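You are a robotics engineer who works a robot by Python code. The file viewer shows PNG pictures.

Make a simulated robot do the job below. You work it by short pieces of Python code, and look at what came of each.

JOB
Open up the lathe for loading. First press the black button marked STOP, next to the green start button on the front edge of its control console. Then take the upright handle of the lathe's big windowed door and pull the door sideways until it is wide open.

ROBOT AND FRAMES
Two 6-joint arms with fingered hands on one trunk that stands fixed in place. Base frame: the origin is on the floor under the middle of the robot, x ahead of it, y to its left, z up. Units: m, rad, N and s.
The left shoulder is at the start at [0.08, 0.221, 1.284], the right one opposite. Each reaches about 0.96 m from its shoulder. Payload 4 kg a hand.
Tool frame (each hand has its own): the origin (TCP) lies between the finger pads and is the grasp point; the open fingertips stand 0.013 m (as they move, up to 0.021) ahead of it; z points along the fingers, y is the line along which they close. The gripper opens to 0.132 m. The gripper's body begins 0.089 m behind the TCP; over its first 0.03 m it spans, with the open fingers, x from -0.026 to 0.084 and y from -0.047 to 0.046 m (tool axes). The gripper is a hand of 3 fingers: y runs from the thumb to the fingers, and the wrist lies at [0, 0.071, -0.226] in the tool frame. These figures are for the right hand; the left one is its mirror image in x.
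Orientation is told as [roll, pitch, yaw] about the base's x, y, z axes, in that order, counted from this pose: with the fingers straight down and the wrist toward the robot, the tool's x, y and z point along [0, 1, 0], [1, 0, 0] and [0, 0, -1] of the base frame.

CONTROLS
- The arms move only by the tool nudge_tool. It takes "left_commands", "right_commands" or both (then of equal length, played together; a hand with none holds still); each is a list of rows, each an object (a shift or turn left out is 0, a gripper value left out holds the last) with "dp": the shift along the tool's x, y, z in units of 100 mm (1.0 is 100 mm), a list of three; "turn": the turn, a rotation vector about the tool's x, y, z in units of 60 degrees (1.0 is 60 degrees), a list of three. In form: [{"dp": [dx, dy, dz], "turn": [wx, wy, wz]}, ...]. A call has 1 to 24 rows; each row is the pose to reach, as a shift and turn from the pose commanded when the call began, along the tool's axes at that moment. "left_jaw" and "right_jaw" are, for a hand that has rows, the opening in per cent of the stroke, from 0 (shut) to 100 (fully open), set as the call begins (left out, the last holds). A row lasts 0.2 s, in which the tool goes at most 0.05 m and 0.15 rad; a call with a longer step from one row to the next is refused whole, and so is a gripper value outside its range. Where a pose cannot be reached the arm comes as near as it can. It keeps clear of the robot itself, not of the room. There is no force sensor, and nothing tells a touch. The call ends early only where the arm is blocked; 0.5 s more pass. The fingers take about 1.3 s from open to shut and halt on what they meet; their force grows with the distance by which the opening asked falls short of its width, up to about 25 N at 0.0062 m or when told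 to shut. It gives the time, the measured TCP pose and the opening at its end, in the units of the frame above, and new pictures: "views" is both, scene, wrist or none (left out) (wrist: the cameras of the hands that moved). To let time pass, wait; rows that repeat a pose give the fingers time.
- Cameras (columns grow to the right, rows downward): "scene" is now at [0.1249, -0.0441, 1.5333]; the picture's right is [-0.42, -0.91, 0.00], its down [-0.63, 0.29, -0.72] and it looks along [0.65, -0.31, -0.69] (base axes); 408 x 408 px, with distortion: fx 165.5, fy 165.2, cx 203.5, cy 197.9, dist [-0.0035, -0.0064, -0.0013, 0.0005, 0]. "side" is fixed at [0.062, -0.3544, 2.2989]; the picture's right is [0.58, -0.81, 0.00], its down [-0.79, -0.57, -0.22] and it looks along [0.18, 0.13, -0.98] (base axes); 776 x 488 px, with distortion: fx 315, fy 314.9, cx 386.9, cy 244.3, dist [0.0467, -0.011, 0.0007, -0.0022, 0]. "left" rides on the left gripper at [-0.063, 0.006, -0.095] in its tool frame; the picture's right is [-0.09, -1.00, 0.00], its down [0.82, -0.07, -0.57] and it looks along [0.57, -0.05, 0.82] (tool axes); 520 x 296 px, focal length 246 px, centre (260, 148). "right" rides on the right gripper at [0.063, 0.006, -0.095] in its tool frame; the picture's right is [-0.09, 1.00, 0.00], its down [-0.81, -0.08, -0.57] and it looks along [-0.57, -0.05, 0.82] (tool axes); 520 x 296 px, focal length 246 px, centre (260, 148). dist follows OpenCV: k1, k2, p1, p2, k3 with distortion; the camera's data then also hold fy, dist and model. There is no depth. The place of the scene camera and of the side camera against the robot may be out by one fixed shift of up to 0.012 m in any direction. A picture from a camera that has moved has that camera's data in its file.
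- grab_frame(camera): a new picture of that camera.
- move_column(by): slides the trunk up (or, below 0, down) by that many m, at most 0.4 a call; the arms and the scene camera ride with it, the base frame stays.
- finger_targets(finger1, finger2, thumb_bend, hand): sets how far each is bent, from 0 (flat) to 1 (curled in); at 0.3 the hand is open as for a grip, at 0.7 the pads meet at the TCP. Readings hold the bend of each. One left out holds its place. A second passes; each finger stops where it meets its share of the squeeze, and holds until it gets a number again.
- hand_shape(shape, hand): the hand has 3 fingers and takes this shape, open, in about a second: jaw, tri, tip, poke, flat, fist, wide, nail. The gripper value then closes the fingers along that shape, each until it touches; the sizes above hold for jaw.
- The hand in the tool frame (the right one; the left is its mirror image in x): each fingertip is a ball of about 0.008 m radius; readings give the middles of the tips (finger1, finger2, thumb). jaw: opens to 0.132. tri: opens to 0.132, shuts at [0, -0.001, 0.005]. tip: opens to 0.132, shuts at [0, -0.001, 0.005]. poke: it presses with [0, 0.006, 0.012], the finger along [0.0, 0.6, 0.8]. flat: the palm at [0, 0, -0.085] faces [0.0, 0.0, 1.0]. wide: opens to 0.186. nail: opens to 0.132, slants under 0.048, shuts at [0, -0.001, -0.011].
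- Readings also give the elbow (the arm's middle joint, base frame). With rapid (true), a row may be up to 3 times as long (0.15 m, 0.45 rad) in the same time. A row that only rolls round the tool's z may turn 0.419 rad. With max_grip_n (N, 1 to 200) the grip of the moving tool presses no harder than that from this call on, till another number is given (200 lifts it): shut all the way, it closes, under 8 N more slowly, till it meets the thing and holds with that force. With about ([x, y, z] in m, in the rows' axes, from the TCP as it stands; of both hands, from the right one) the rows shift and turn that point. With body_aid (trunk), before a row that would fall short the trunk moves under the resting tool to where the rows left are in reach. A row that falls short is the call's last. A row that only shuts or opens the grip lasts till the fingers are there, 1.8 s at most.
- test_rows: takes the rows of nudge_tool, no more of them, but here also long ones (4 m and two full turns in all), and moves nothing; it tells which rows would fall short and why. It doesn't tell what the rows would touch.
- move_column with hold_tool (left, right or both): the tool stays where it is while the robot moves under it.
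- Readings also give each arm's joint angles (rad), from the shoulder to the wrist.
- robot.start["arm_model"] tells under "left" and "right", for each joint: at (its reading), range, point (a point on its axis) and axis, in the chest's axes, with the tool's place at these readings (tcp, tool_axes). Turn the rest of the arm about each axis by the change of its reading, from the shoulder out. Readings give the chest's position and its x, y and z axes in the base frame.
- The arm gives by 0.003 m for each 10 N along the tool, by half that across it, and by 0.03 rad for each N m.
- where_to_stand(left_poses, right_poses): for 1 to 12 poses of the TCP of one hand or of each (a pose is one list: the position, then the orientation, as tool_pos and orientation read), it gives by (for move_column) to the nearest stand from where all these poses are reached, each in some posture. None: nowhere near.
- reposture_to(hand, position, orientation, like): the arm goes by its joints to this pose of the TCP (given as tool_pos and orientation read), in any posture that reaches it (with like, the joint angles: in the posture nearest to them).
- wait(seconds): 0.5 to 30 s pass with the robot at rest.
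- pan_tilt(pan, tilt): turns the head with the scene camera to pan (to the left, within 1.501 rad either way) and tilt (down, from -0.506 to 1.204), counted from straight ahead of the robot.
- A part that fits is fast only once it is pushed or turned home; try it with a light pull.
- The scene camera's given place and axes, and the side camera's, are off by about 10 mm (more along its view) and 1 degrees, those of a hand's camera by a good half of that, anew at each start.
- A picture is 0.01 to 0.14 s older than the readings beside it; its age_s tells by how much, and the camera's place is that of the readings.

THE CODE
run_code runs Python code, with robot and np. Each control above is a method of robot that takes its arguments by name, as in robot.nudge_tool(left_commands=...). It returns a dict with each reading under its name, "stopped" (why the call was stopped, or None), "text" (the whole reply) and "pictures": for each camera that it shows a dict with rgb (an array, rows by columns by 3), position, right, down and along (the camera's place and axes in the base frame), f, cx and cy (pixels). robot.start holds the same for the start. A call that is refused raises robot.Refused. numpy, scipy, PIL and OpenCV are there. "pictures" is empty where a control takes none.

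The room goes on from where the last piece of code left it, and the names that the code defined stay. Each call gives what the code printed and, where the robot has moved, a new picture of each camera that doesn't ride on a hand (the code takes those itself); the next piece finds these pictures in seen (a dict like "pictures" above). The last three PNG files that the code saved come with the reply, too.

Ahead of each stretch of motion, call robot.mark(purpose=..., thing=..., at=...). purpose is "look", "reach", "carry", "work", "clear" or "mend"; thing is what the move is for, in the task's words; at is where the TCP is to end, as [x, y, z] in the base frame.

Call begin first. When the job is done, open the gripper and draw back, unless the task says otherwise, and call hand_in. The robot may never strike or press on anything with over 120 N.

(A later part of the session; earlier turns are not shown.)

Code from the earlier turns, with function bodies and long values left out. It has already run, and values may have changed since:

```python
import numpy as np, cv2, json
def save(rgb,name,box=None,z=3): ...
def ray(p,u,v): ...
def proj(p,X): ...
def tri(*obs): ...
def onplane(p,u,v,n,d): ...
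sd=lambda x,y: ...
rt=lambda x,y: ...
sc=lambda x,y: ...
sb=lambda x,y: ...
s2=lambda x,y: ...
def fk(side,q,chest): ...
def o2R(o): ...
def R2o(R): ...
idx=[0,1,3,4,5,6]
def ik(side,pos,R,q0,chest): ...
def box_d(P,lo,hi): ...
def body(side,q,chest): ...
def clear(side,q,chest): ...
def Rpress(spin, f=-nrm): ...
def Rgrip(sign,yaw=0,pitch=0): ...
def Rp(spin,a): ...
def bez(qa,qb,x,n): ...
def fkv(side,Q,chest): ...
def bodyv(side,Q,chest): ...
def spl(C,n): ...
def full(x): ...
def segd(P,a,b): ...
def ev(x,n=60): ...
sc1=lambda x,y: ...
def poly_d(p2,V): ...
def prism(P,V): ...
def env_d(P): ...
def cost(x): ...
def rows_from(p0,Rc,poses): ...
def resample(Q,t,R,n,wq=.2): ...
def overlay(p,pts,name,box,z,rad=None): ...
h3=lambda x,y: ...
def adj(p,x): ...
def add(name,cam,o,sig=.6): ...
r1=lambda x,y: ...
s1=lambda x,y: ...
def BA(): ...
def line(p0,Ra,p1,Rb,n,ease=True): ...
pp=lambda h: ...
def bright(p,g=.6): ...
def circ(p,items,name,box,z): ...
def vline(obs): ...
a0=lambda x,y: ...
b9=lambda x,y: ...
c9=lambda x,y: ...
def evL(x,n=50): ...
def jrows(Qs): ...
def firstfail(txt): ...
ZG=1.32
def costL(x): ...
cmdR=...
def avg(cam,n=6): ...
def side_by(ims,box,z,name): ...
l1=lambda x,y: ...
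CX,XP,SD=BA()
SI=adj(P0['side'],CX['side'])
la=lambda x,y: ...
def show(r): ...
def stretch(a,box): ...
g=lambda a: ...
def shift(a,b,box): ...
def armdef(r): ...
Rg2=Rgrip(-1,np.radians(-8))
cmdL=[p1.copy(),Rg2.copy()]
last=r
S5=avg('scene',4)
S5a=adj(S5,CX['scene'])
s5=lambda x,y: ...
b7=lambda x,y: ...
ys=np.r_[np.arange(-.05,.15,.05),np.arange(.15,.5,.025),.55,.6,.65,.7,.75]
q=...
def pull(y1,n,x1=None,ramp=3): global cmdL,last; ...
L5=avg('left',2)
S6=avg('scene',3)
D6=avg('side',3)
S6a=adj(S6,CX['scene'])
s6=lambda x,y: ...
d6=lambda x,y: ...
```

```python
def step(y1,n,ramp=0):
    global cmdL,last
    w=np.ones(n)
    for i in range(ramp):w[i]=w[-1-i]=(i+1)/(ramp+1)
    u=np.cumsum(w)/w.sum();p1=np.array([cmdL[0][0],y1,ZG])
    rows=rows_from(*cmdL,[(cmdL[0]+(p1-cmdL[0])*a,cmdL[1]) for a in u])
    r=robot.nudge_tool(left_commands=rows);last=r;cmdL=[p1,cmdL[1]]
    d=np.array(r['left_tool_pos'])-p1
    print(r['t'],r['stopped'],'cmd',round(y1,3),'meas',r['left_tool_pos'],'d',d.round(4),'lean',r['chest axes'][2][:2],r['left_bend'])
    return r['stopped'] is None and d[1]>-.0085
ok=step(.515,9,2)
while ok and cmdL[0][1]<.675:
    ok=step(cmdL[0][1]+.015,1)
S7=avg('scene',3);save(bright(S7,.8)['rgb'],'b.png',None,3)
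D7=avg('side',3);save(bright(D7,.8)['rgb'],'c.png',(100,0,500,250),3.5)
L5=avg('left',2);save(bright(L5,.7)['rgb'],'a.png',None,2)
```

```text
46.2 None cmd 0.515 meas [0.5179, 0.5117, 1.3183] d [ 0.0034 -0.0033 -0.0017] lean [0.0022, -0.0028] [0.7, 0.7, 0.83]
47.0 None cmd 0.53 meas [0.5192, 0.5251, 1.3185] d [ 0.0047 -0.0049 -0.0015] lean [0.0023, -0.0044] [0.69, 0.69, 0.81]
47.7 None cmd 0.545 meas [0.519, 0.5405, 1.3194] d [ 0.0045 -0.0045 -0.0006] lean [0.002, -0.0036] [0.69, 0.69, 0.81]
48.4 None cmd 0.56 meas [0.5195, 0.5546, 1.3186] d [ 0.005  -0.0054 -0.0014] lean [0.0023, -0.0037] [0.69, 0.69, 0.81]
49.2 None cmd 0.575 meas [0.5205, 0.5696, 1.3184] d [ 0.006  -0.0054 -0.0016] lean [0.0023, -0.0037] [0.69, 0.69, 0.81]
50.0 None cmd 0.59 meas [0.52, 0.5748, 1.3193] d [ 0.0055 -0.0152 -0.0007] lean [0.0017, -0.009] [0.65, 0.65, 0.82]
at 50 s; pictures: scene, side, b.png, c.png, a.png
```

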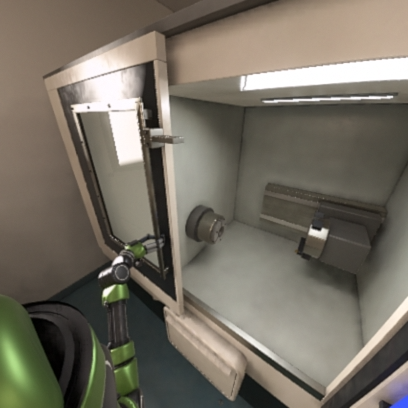

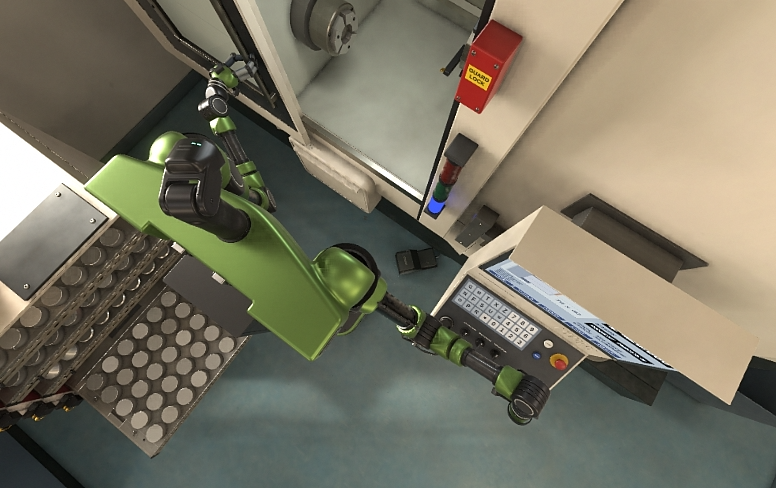

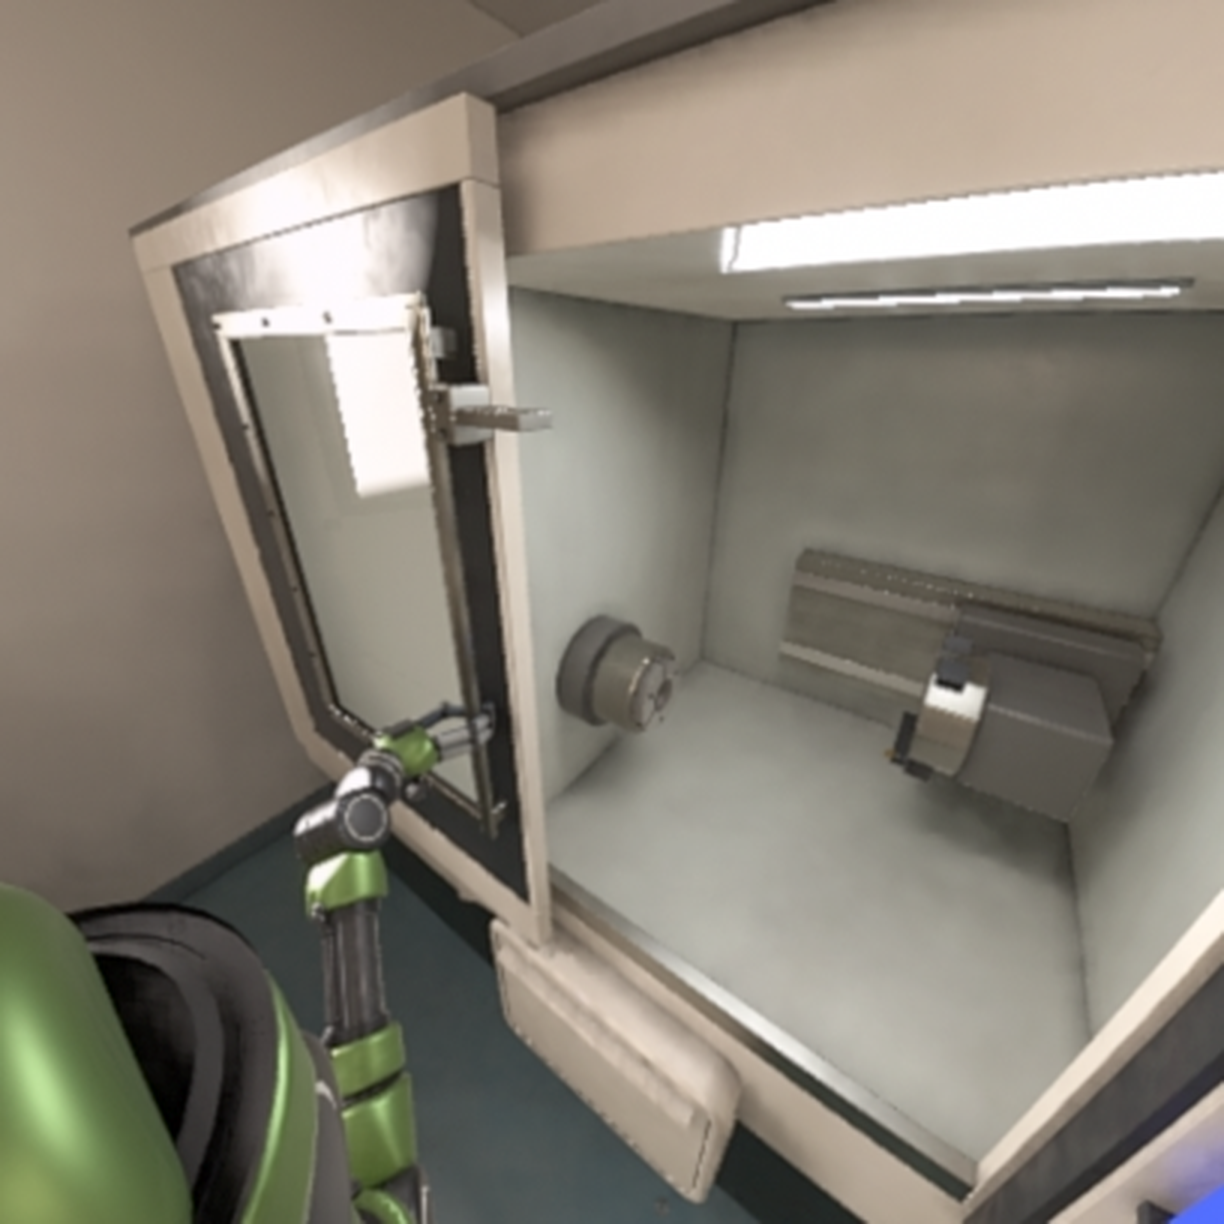

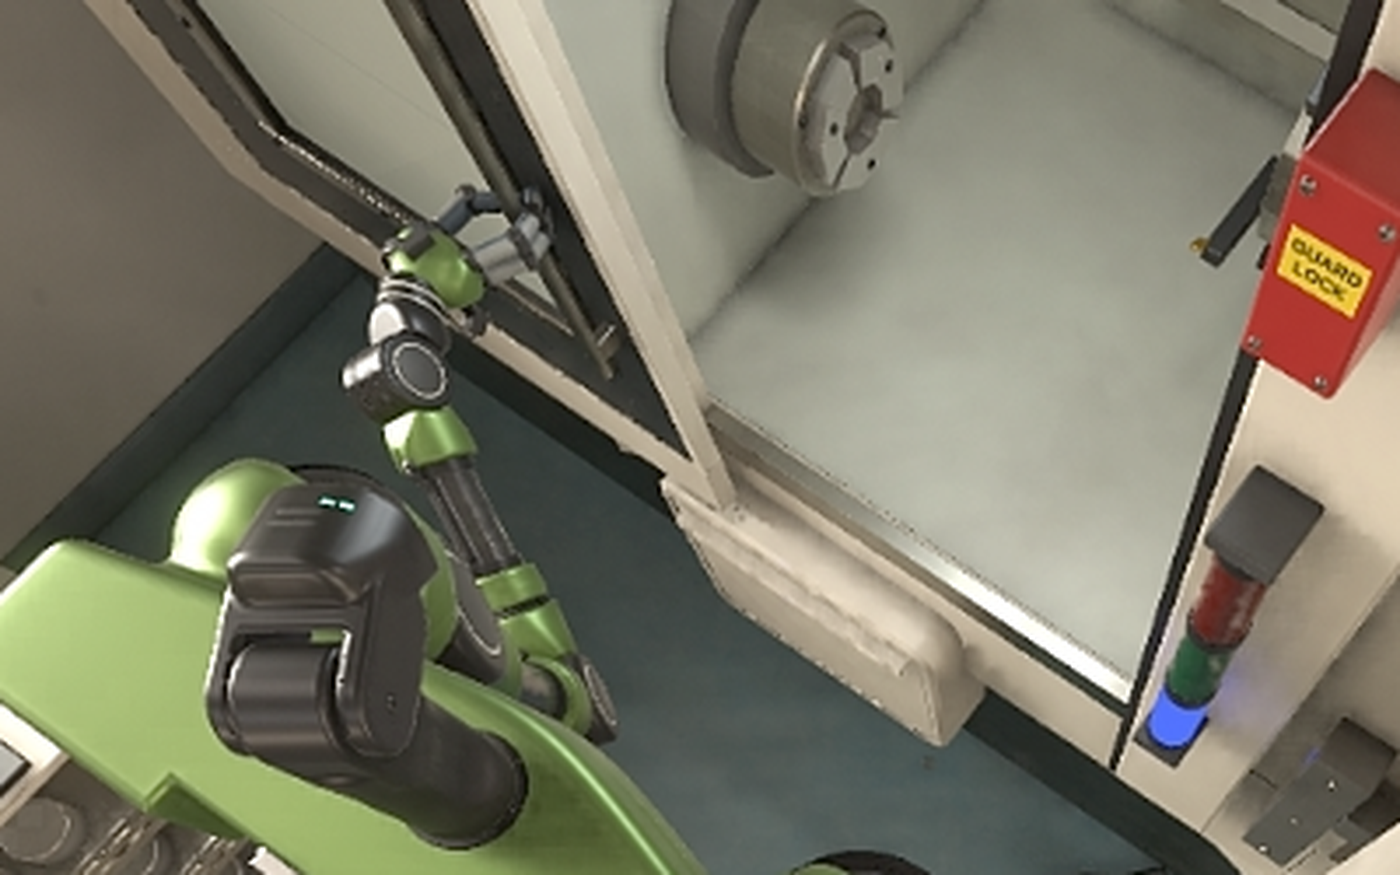

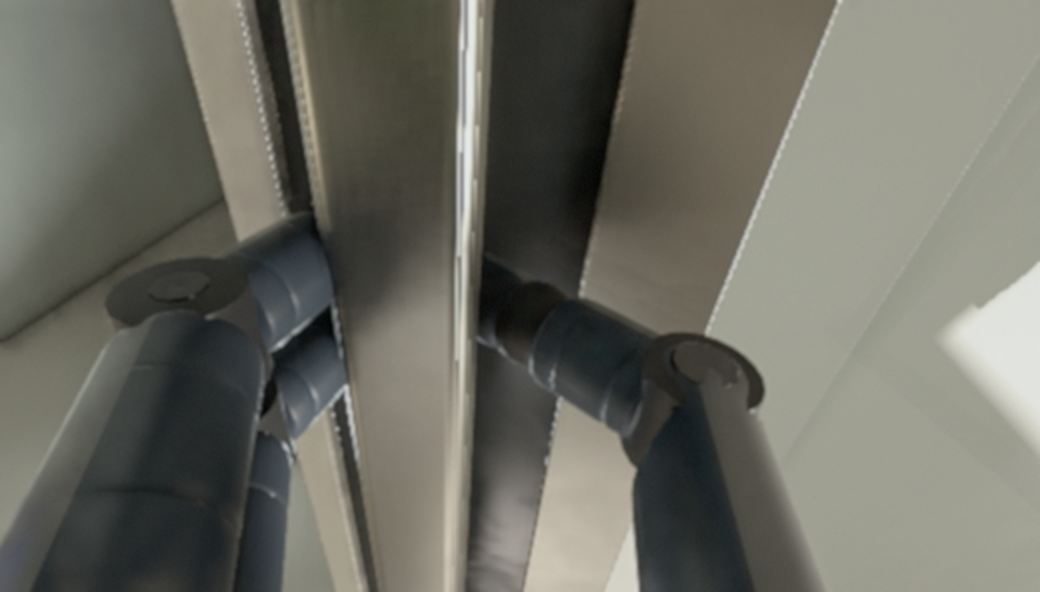

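```python
pe=np.array([.38,.56,ZG-.02])
robot.mark(purpose="clear",thing="upright handle of the door",at=[float(v) for v in pe])
Rr=Rgrip(-1,np.radians(-3));p1=np.array([.512,.568,ZG])
rows=rows_from(*cmdL,line(*cmdL,p1,Rr,2,False))
r=robot.nudge_tool(left_commands=rows);last=r;cmdL=[p1,Rr];show(r);print(r['chest axes'][2])
R00=Rgrip(-1,0)
posesL=[(np.array([x,y,z]),R00) for x,y,z in((.508,.563,ZG),(.502,.561,ZG),(.492,.56,ZG),(.475,.56,ZG),(.45,.56,ZG-.004),(.42,.56,ZG-.01),(.395,.56,ZG-.017),pe)]
rowsL=rows_from(*cmdL,posesL)
pR2=cmdR[0]+np.array([-.035,.03,.03]);posesR=line(*cmdR,pR2,cmdR[1],len(posesL));rowsR=rows_from(*cmdR,posesR)
txt=robot.test_rows(left_commands=rowsL,right_commands=rowsR)['text'];print(txt)
if 'every row is in reach' in txt:
    r=robot.nudge_tool(left_commands=rowsL,right_commands=rowsR,left_jaw=100,right_jaw=100);last=r
    cmdL=[pe,R00];cmdR=[pR2,cmdR[1]];print(r['text'])
S8=avg('scene',3);save(bright(S8,.8)['rgb'],'b.png',None,2.5)
D8=avg('side',3);save(bright(D8,.8)['rgb'],'c.png',None,2)
print('door shift since the stop (px)',shift(D7['rgb'],D8['rgb'],(268,70,310,146)),'px per mm',(proj(SI,[.538,.51,.9])-proj(SI,[.538,.5,.9]))/10)
save(bright(avg('left',2),.7)['rgb'],'a.png',None,2)
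```

```text
t 51.0
stopped None
left_tool_pos [0.5188, 0.5682, 1.3188]
left_orientation [1.566, 0.001, -1.625]
left_grip_width 0.0071
left_bend [0.7, 0.7, 0.8]
left_fingertips [[-0.0124, 0.0085, 0.003], [0.012, 0.0095, 0.0027], [0.0007, 0.0026, -0.0021]]
left_joint angles [0.955, 0.035, 0.0, 2.129, 0.522, -0.661, -1.998]
chest position [0.0055, -0.0025, 1.535]
cmd [0.512 0.568 1.32 ] [ 1.5708  0.     -1.6232] meas-cmd [ 0.0068  0.0002 -0.0012]
[0.0032, -0.0018, 1.0]
every row is in reach
left fingertips at the last pose, as now bent (base frame): [[0.384, 0.552, 1.287], [0.384, 0.552, 1.311], [0.379, 0.559, 1.299]]
right fingertips at the last pose, as now bent (base frame): [[0.053, -0.801, 1.25], [0.058, -0.823, 1.257], [0.054, -0.826, 1.215]]
t: 53.2
left_tool_pos: [0.3802, 0.5604, 1.3002]
left_orientation: [1.57, 0.001, -1.568]
left_grip_width: 0.1313
left_shape: jaw
left_bend: [0.3, 0.3, 0.28]
left_fingertips: [[-0.0115, 0.0736, 0.005], [0.0112, 0.0735, 0.0047], [0.0008, -0.0748, 0.0031]]
left_joint angles: [1.306, -0.19, 0.0, 2.292, 0.939, -0.782, -2.339]
left_elbow: [0.0721, 0.1889, 1.1586]
right_tool_pos: [0.0859, -0.8153, 1.2264]
right_orientation: [-0.334, -0.214, 0.289]
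right_grip_width: 0.1322
right_shape: jaw
right_bend: [0.3, 0.3, 0.25]
right_fingertips: [[0.012, 0.0741, 0.005], [-0.0122, 0.074, 0.005], [0.0007, -0.0743, 0.0037]]
right_joint angles: [1.559, 0.59, 0.0, 1.737, 2.723, 1.883, 1.227]
right_elbow: [0.0821, -0.4619, 1.2415]
left joints allow a turn about the tool's z of: [0.349, -1.745]
right joints allow a turn about the tool's z of: [0.175, -0.349]
trunk travel left (down, up): [-0.787, 0.053]
chest position: [0.0003, -0.0013, 1.533]
chest axes: [[1.0, -0.0001, -0.0007], [0.0001, 1.0, 0.001], [0.0007, -0.001, 1.0]]
head pan, tilt: [0.651, 0.45]
door shift since the stop (px) [-0.0225 -0.0105] px per mm [[-0.1614 -0.1098]]
at 53 s; pictures: scene, side, b.png, c.png, a.png
```

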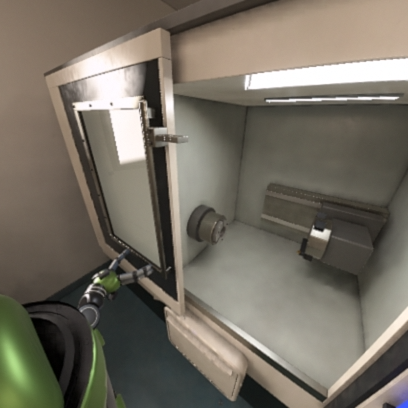

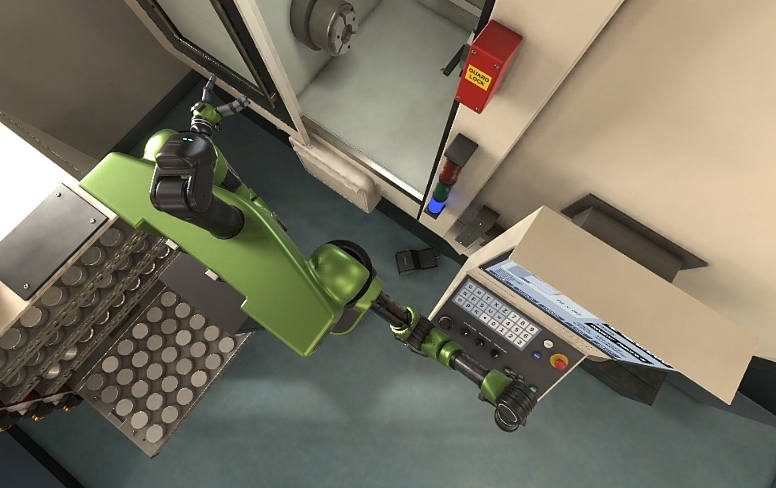

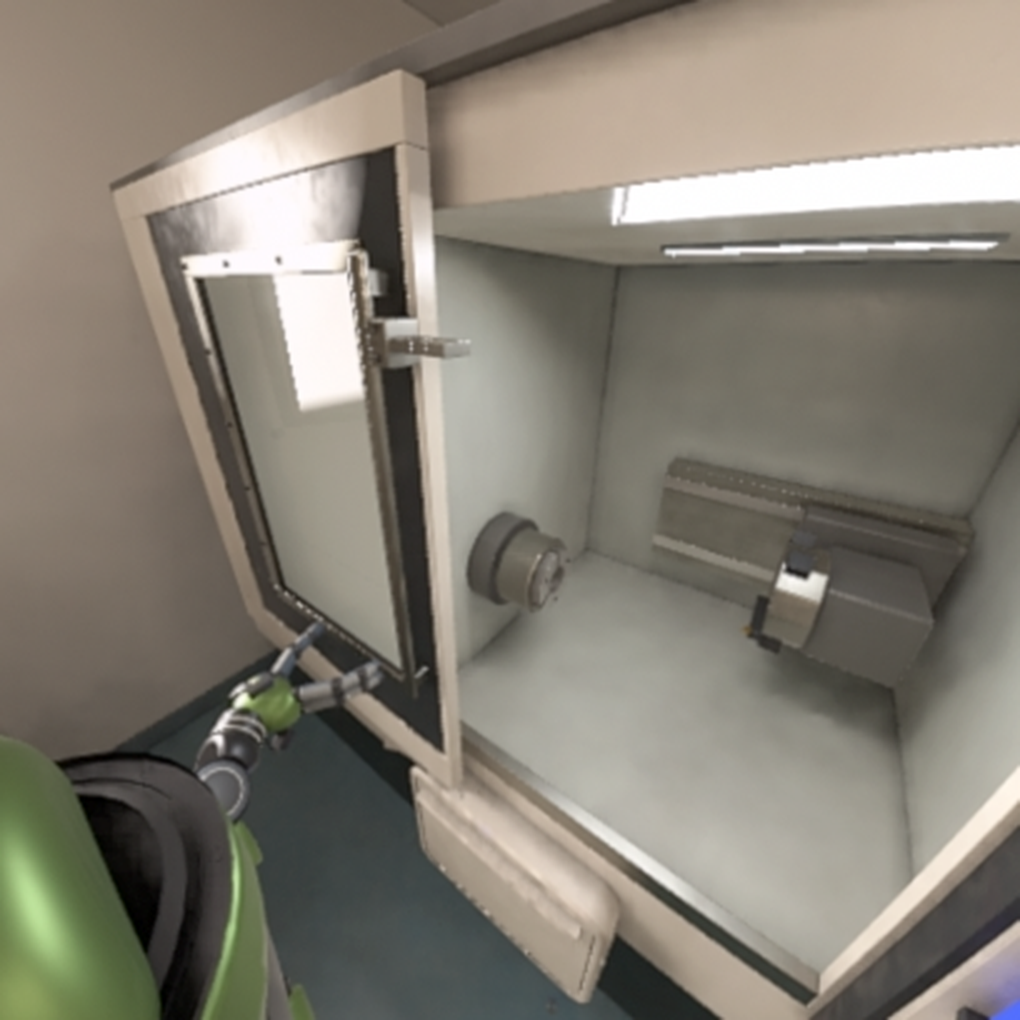

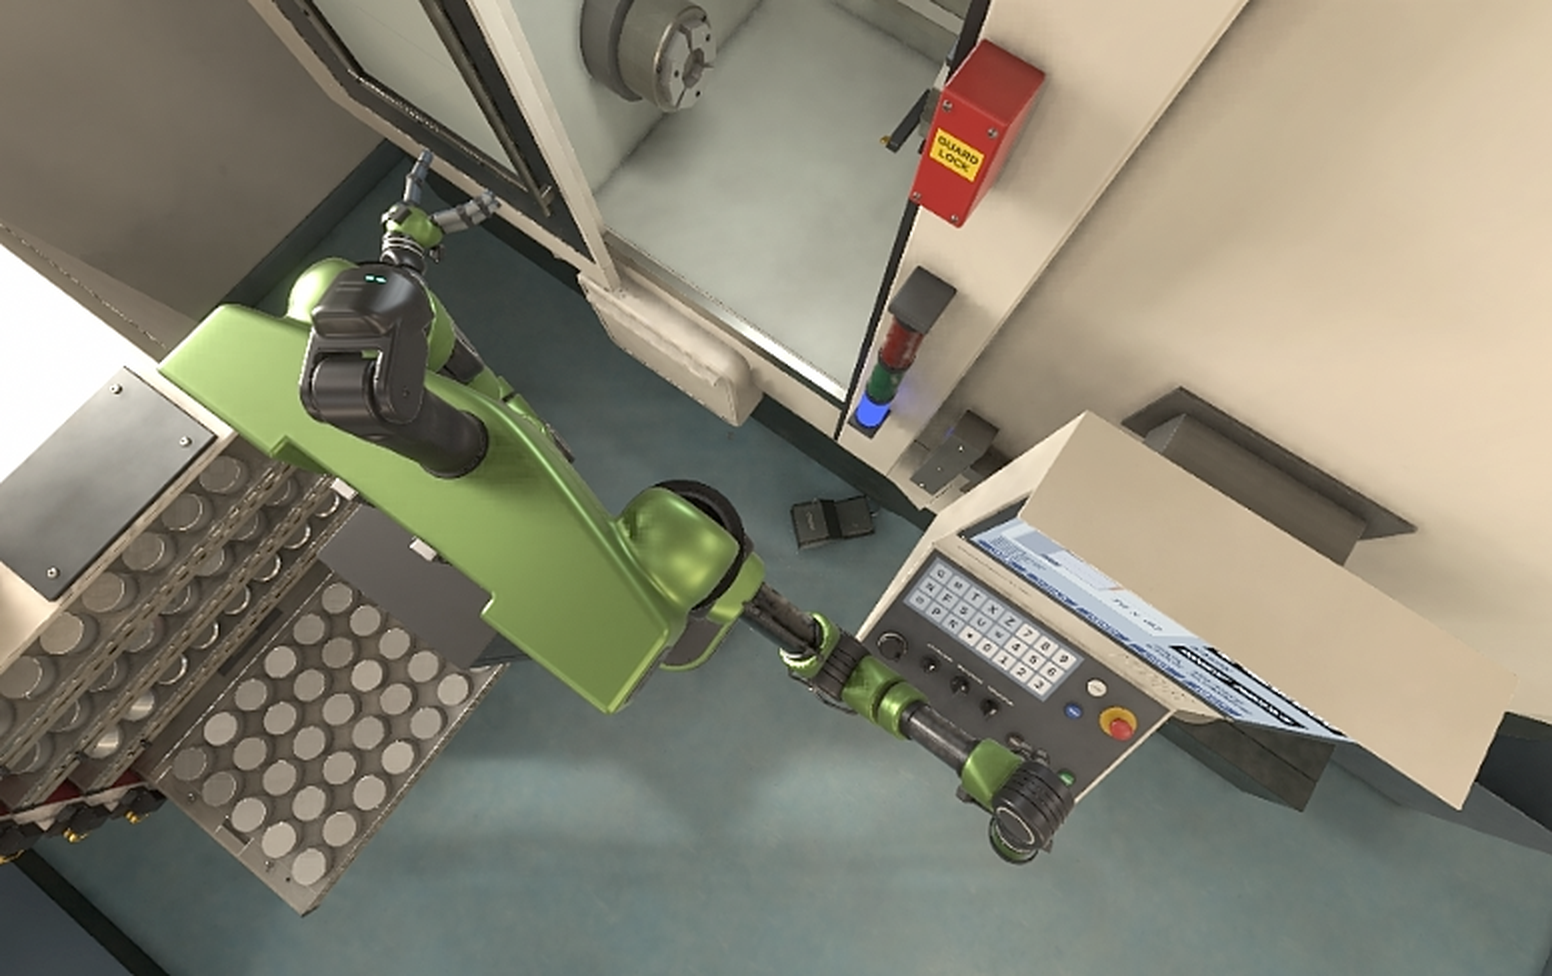

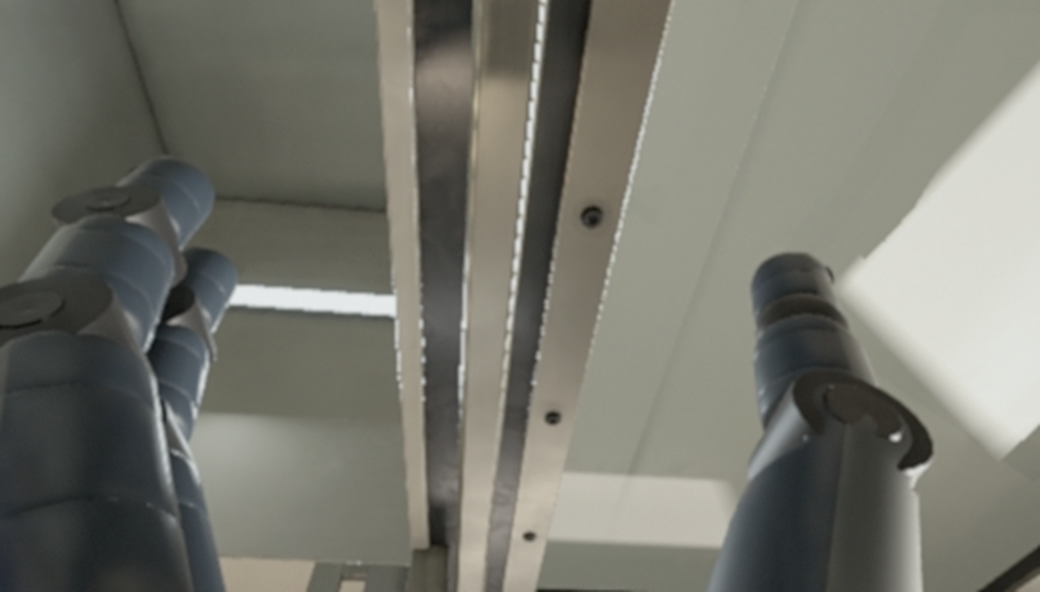

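Request:
hand_in()

```text
Handed in.
```

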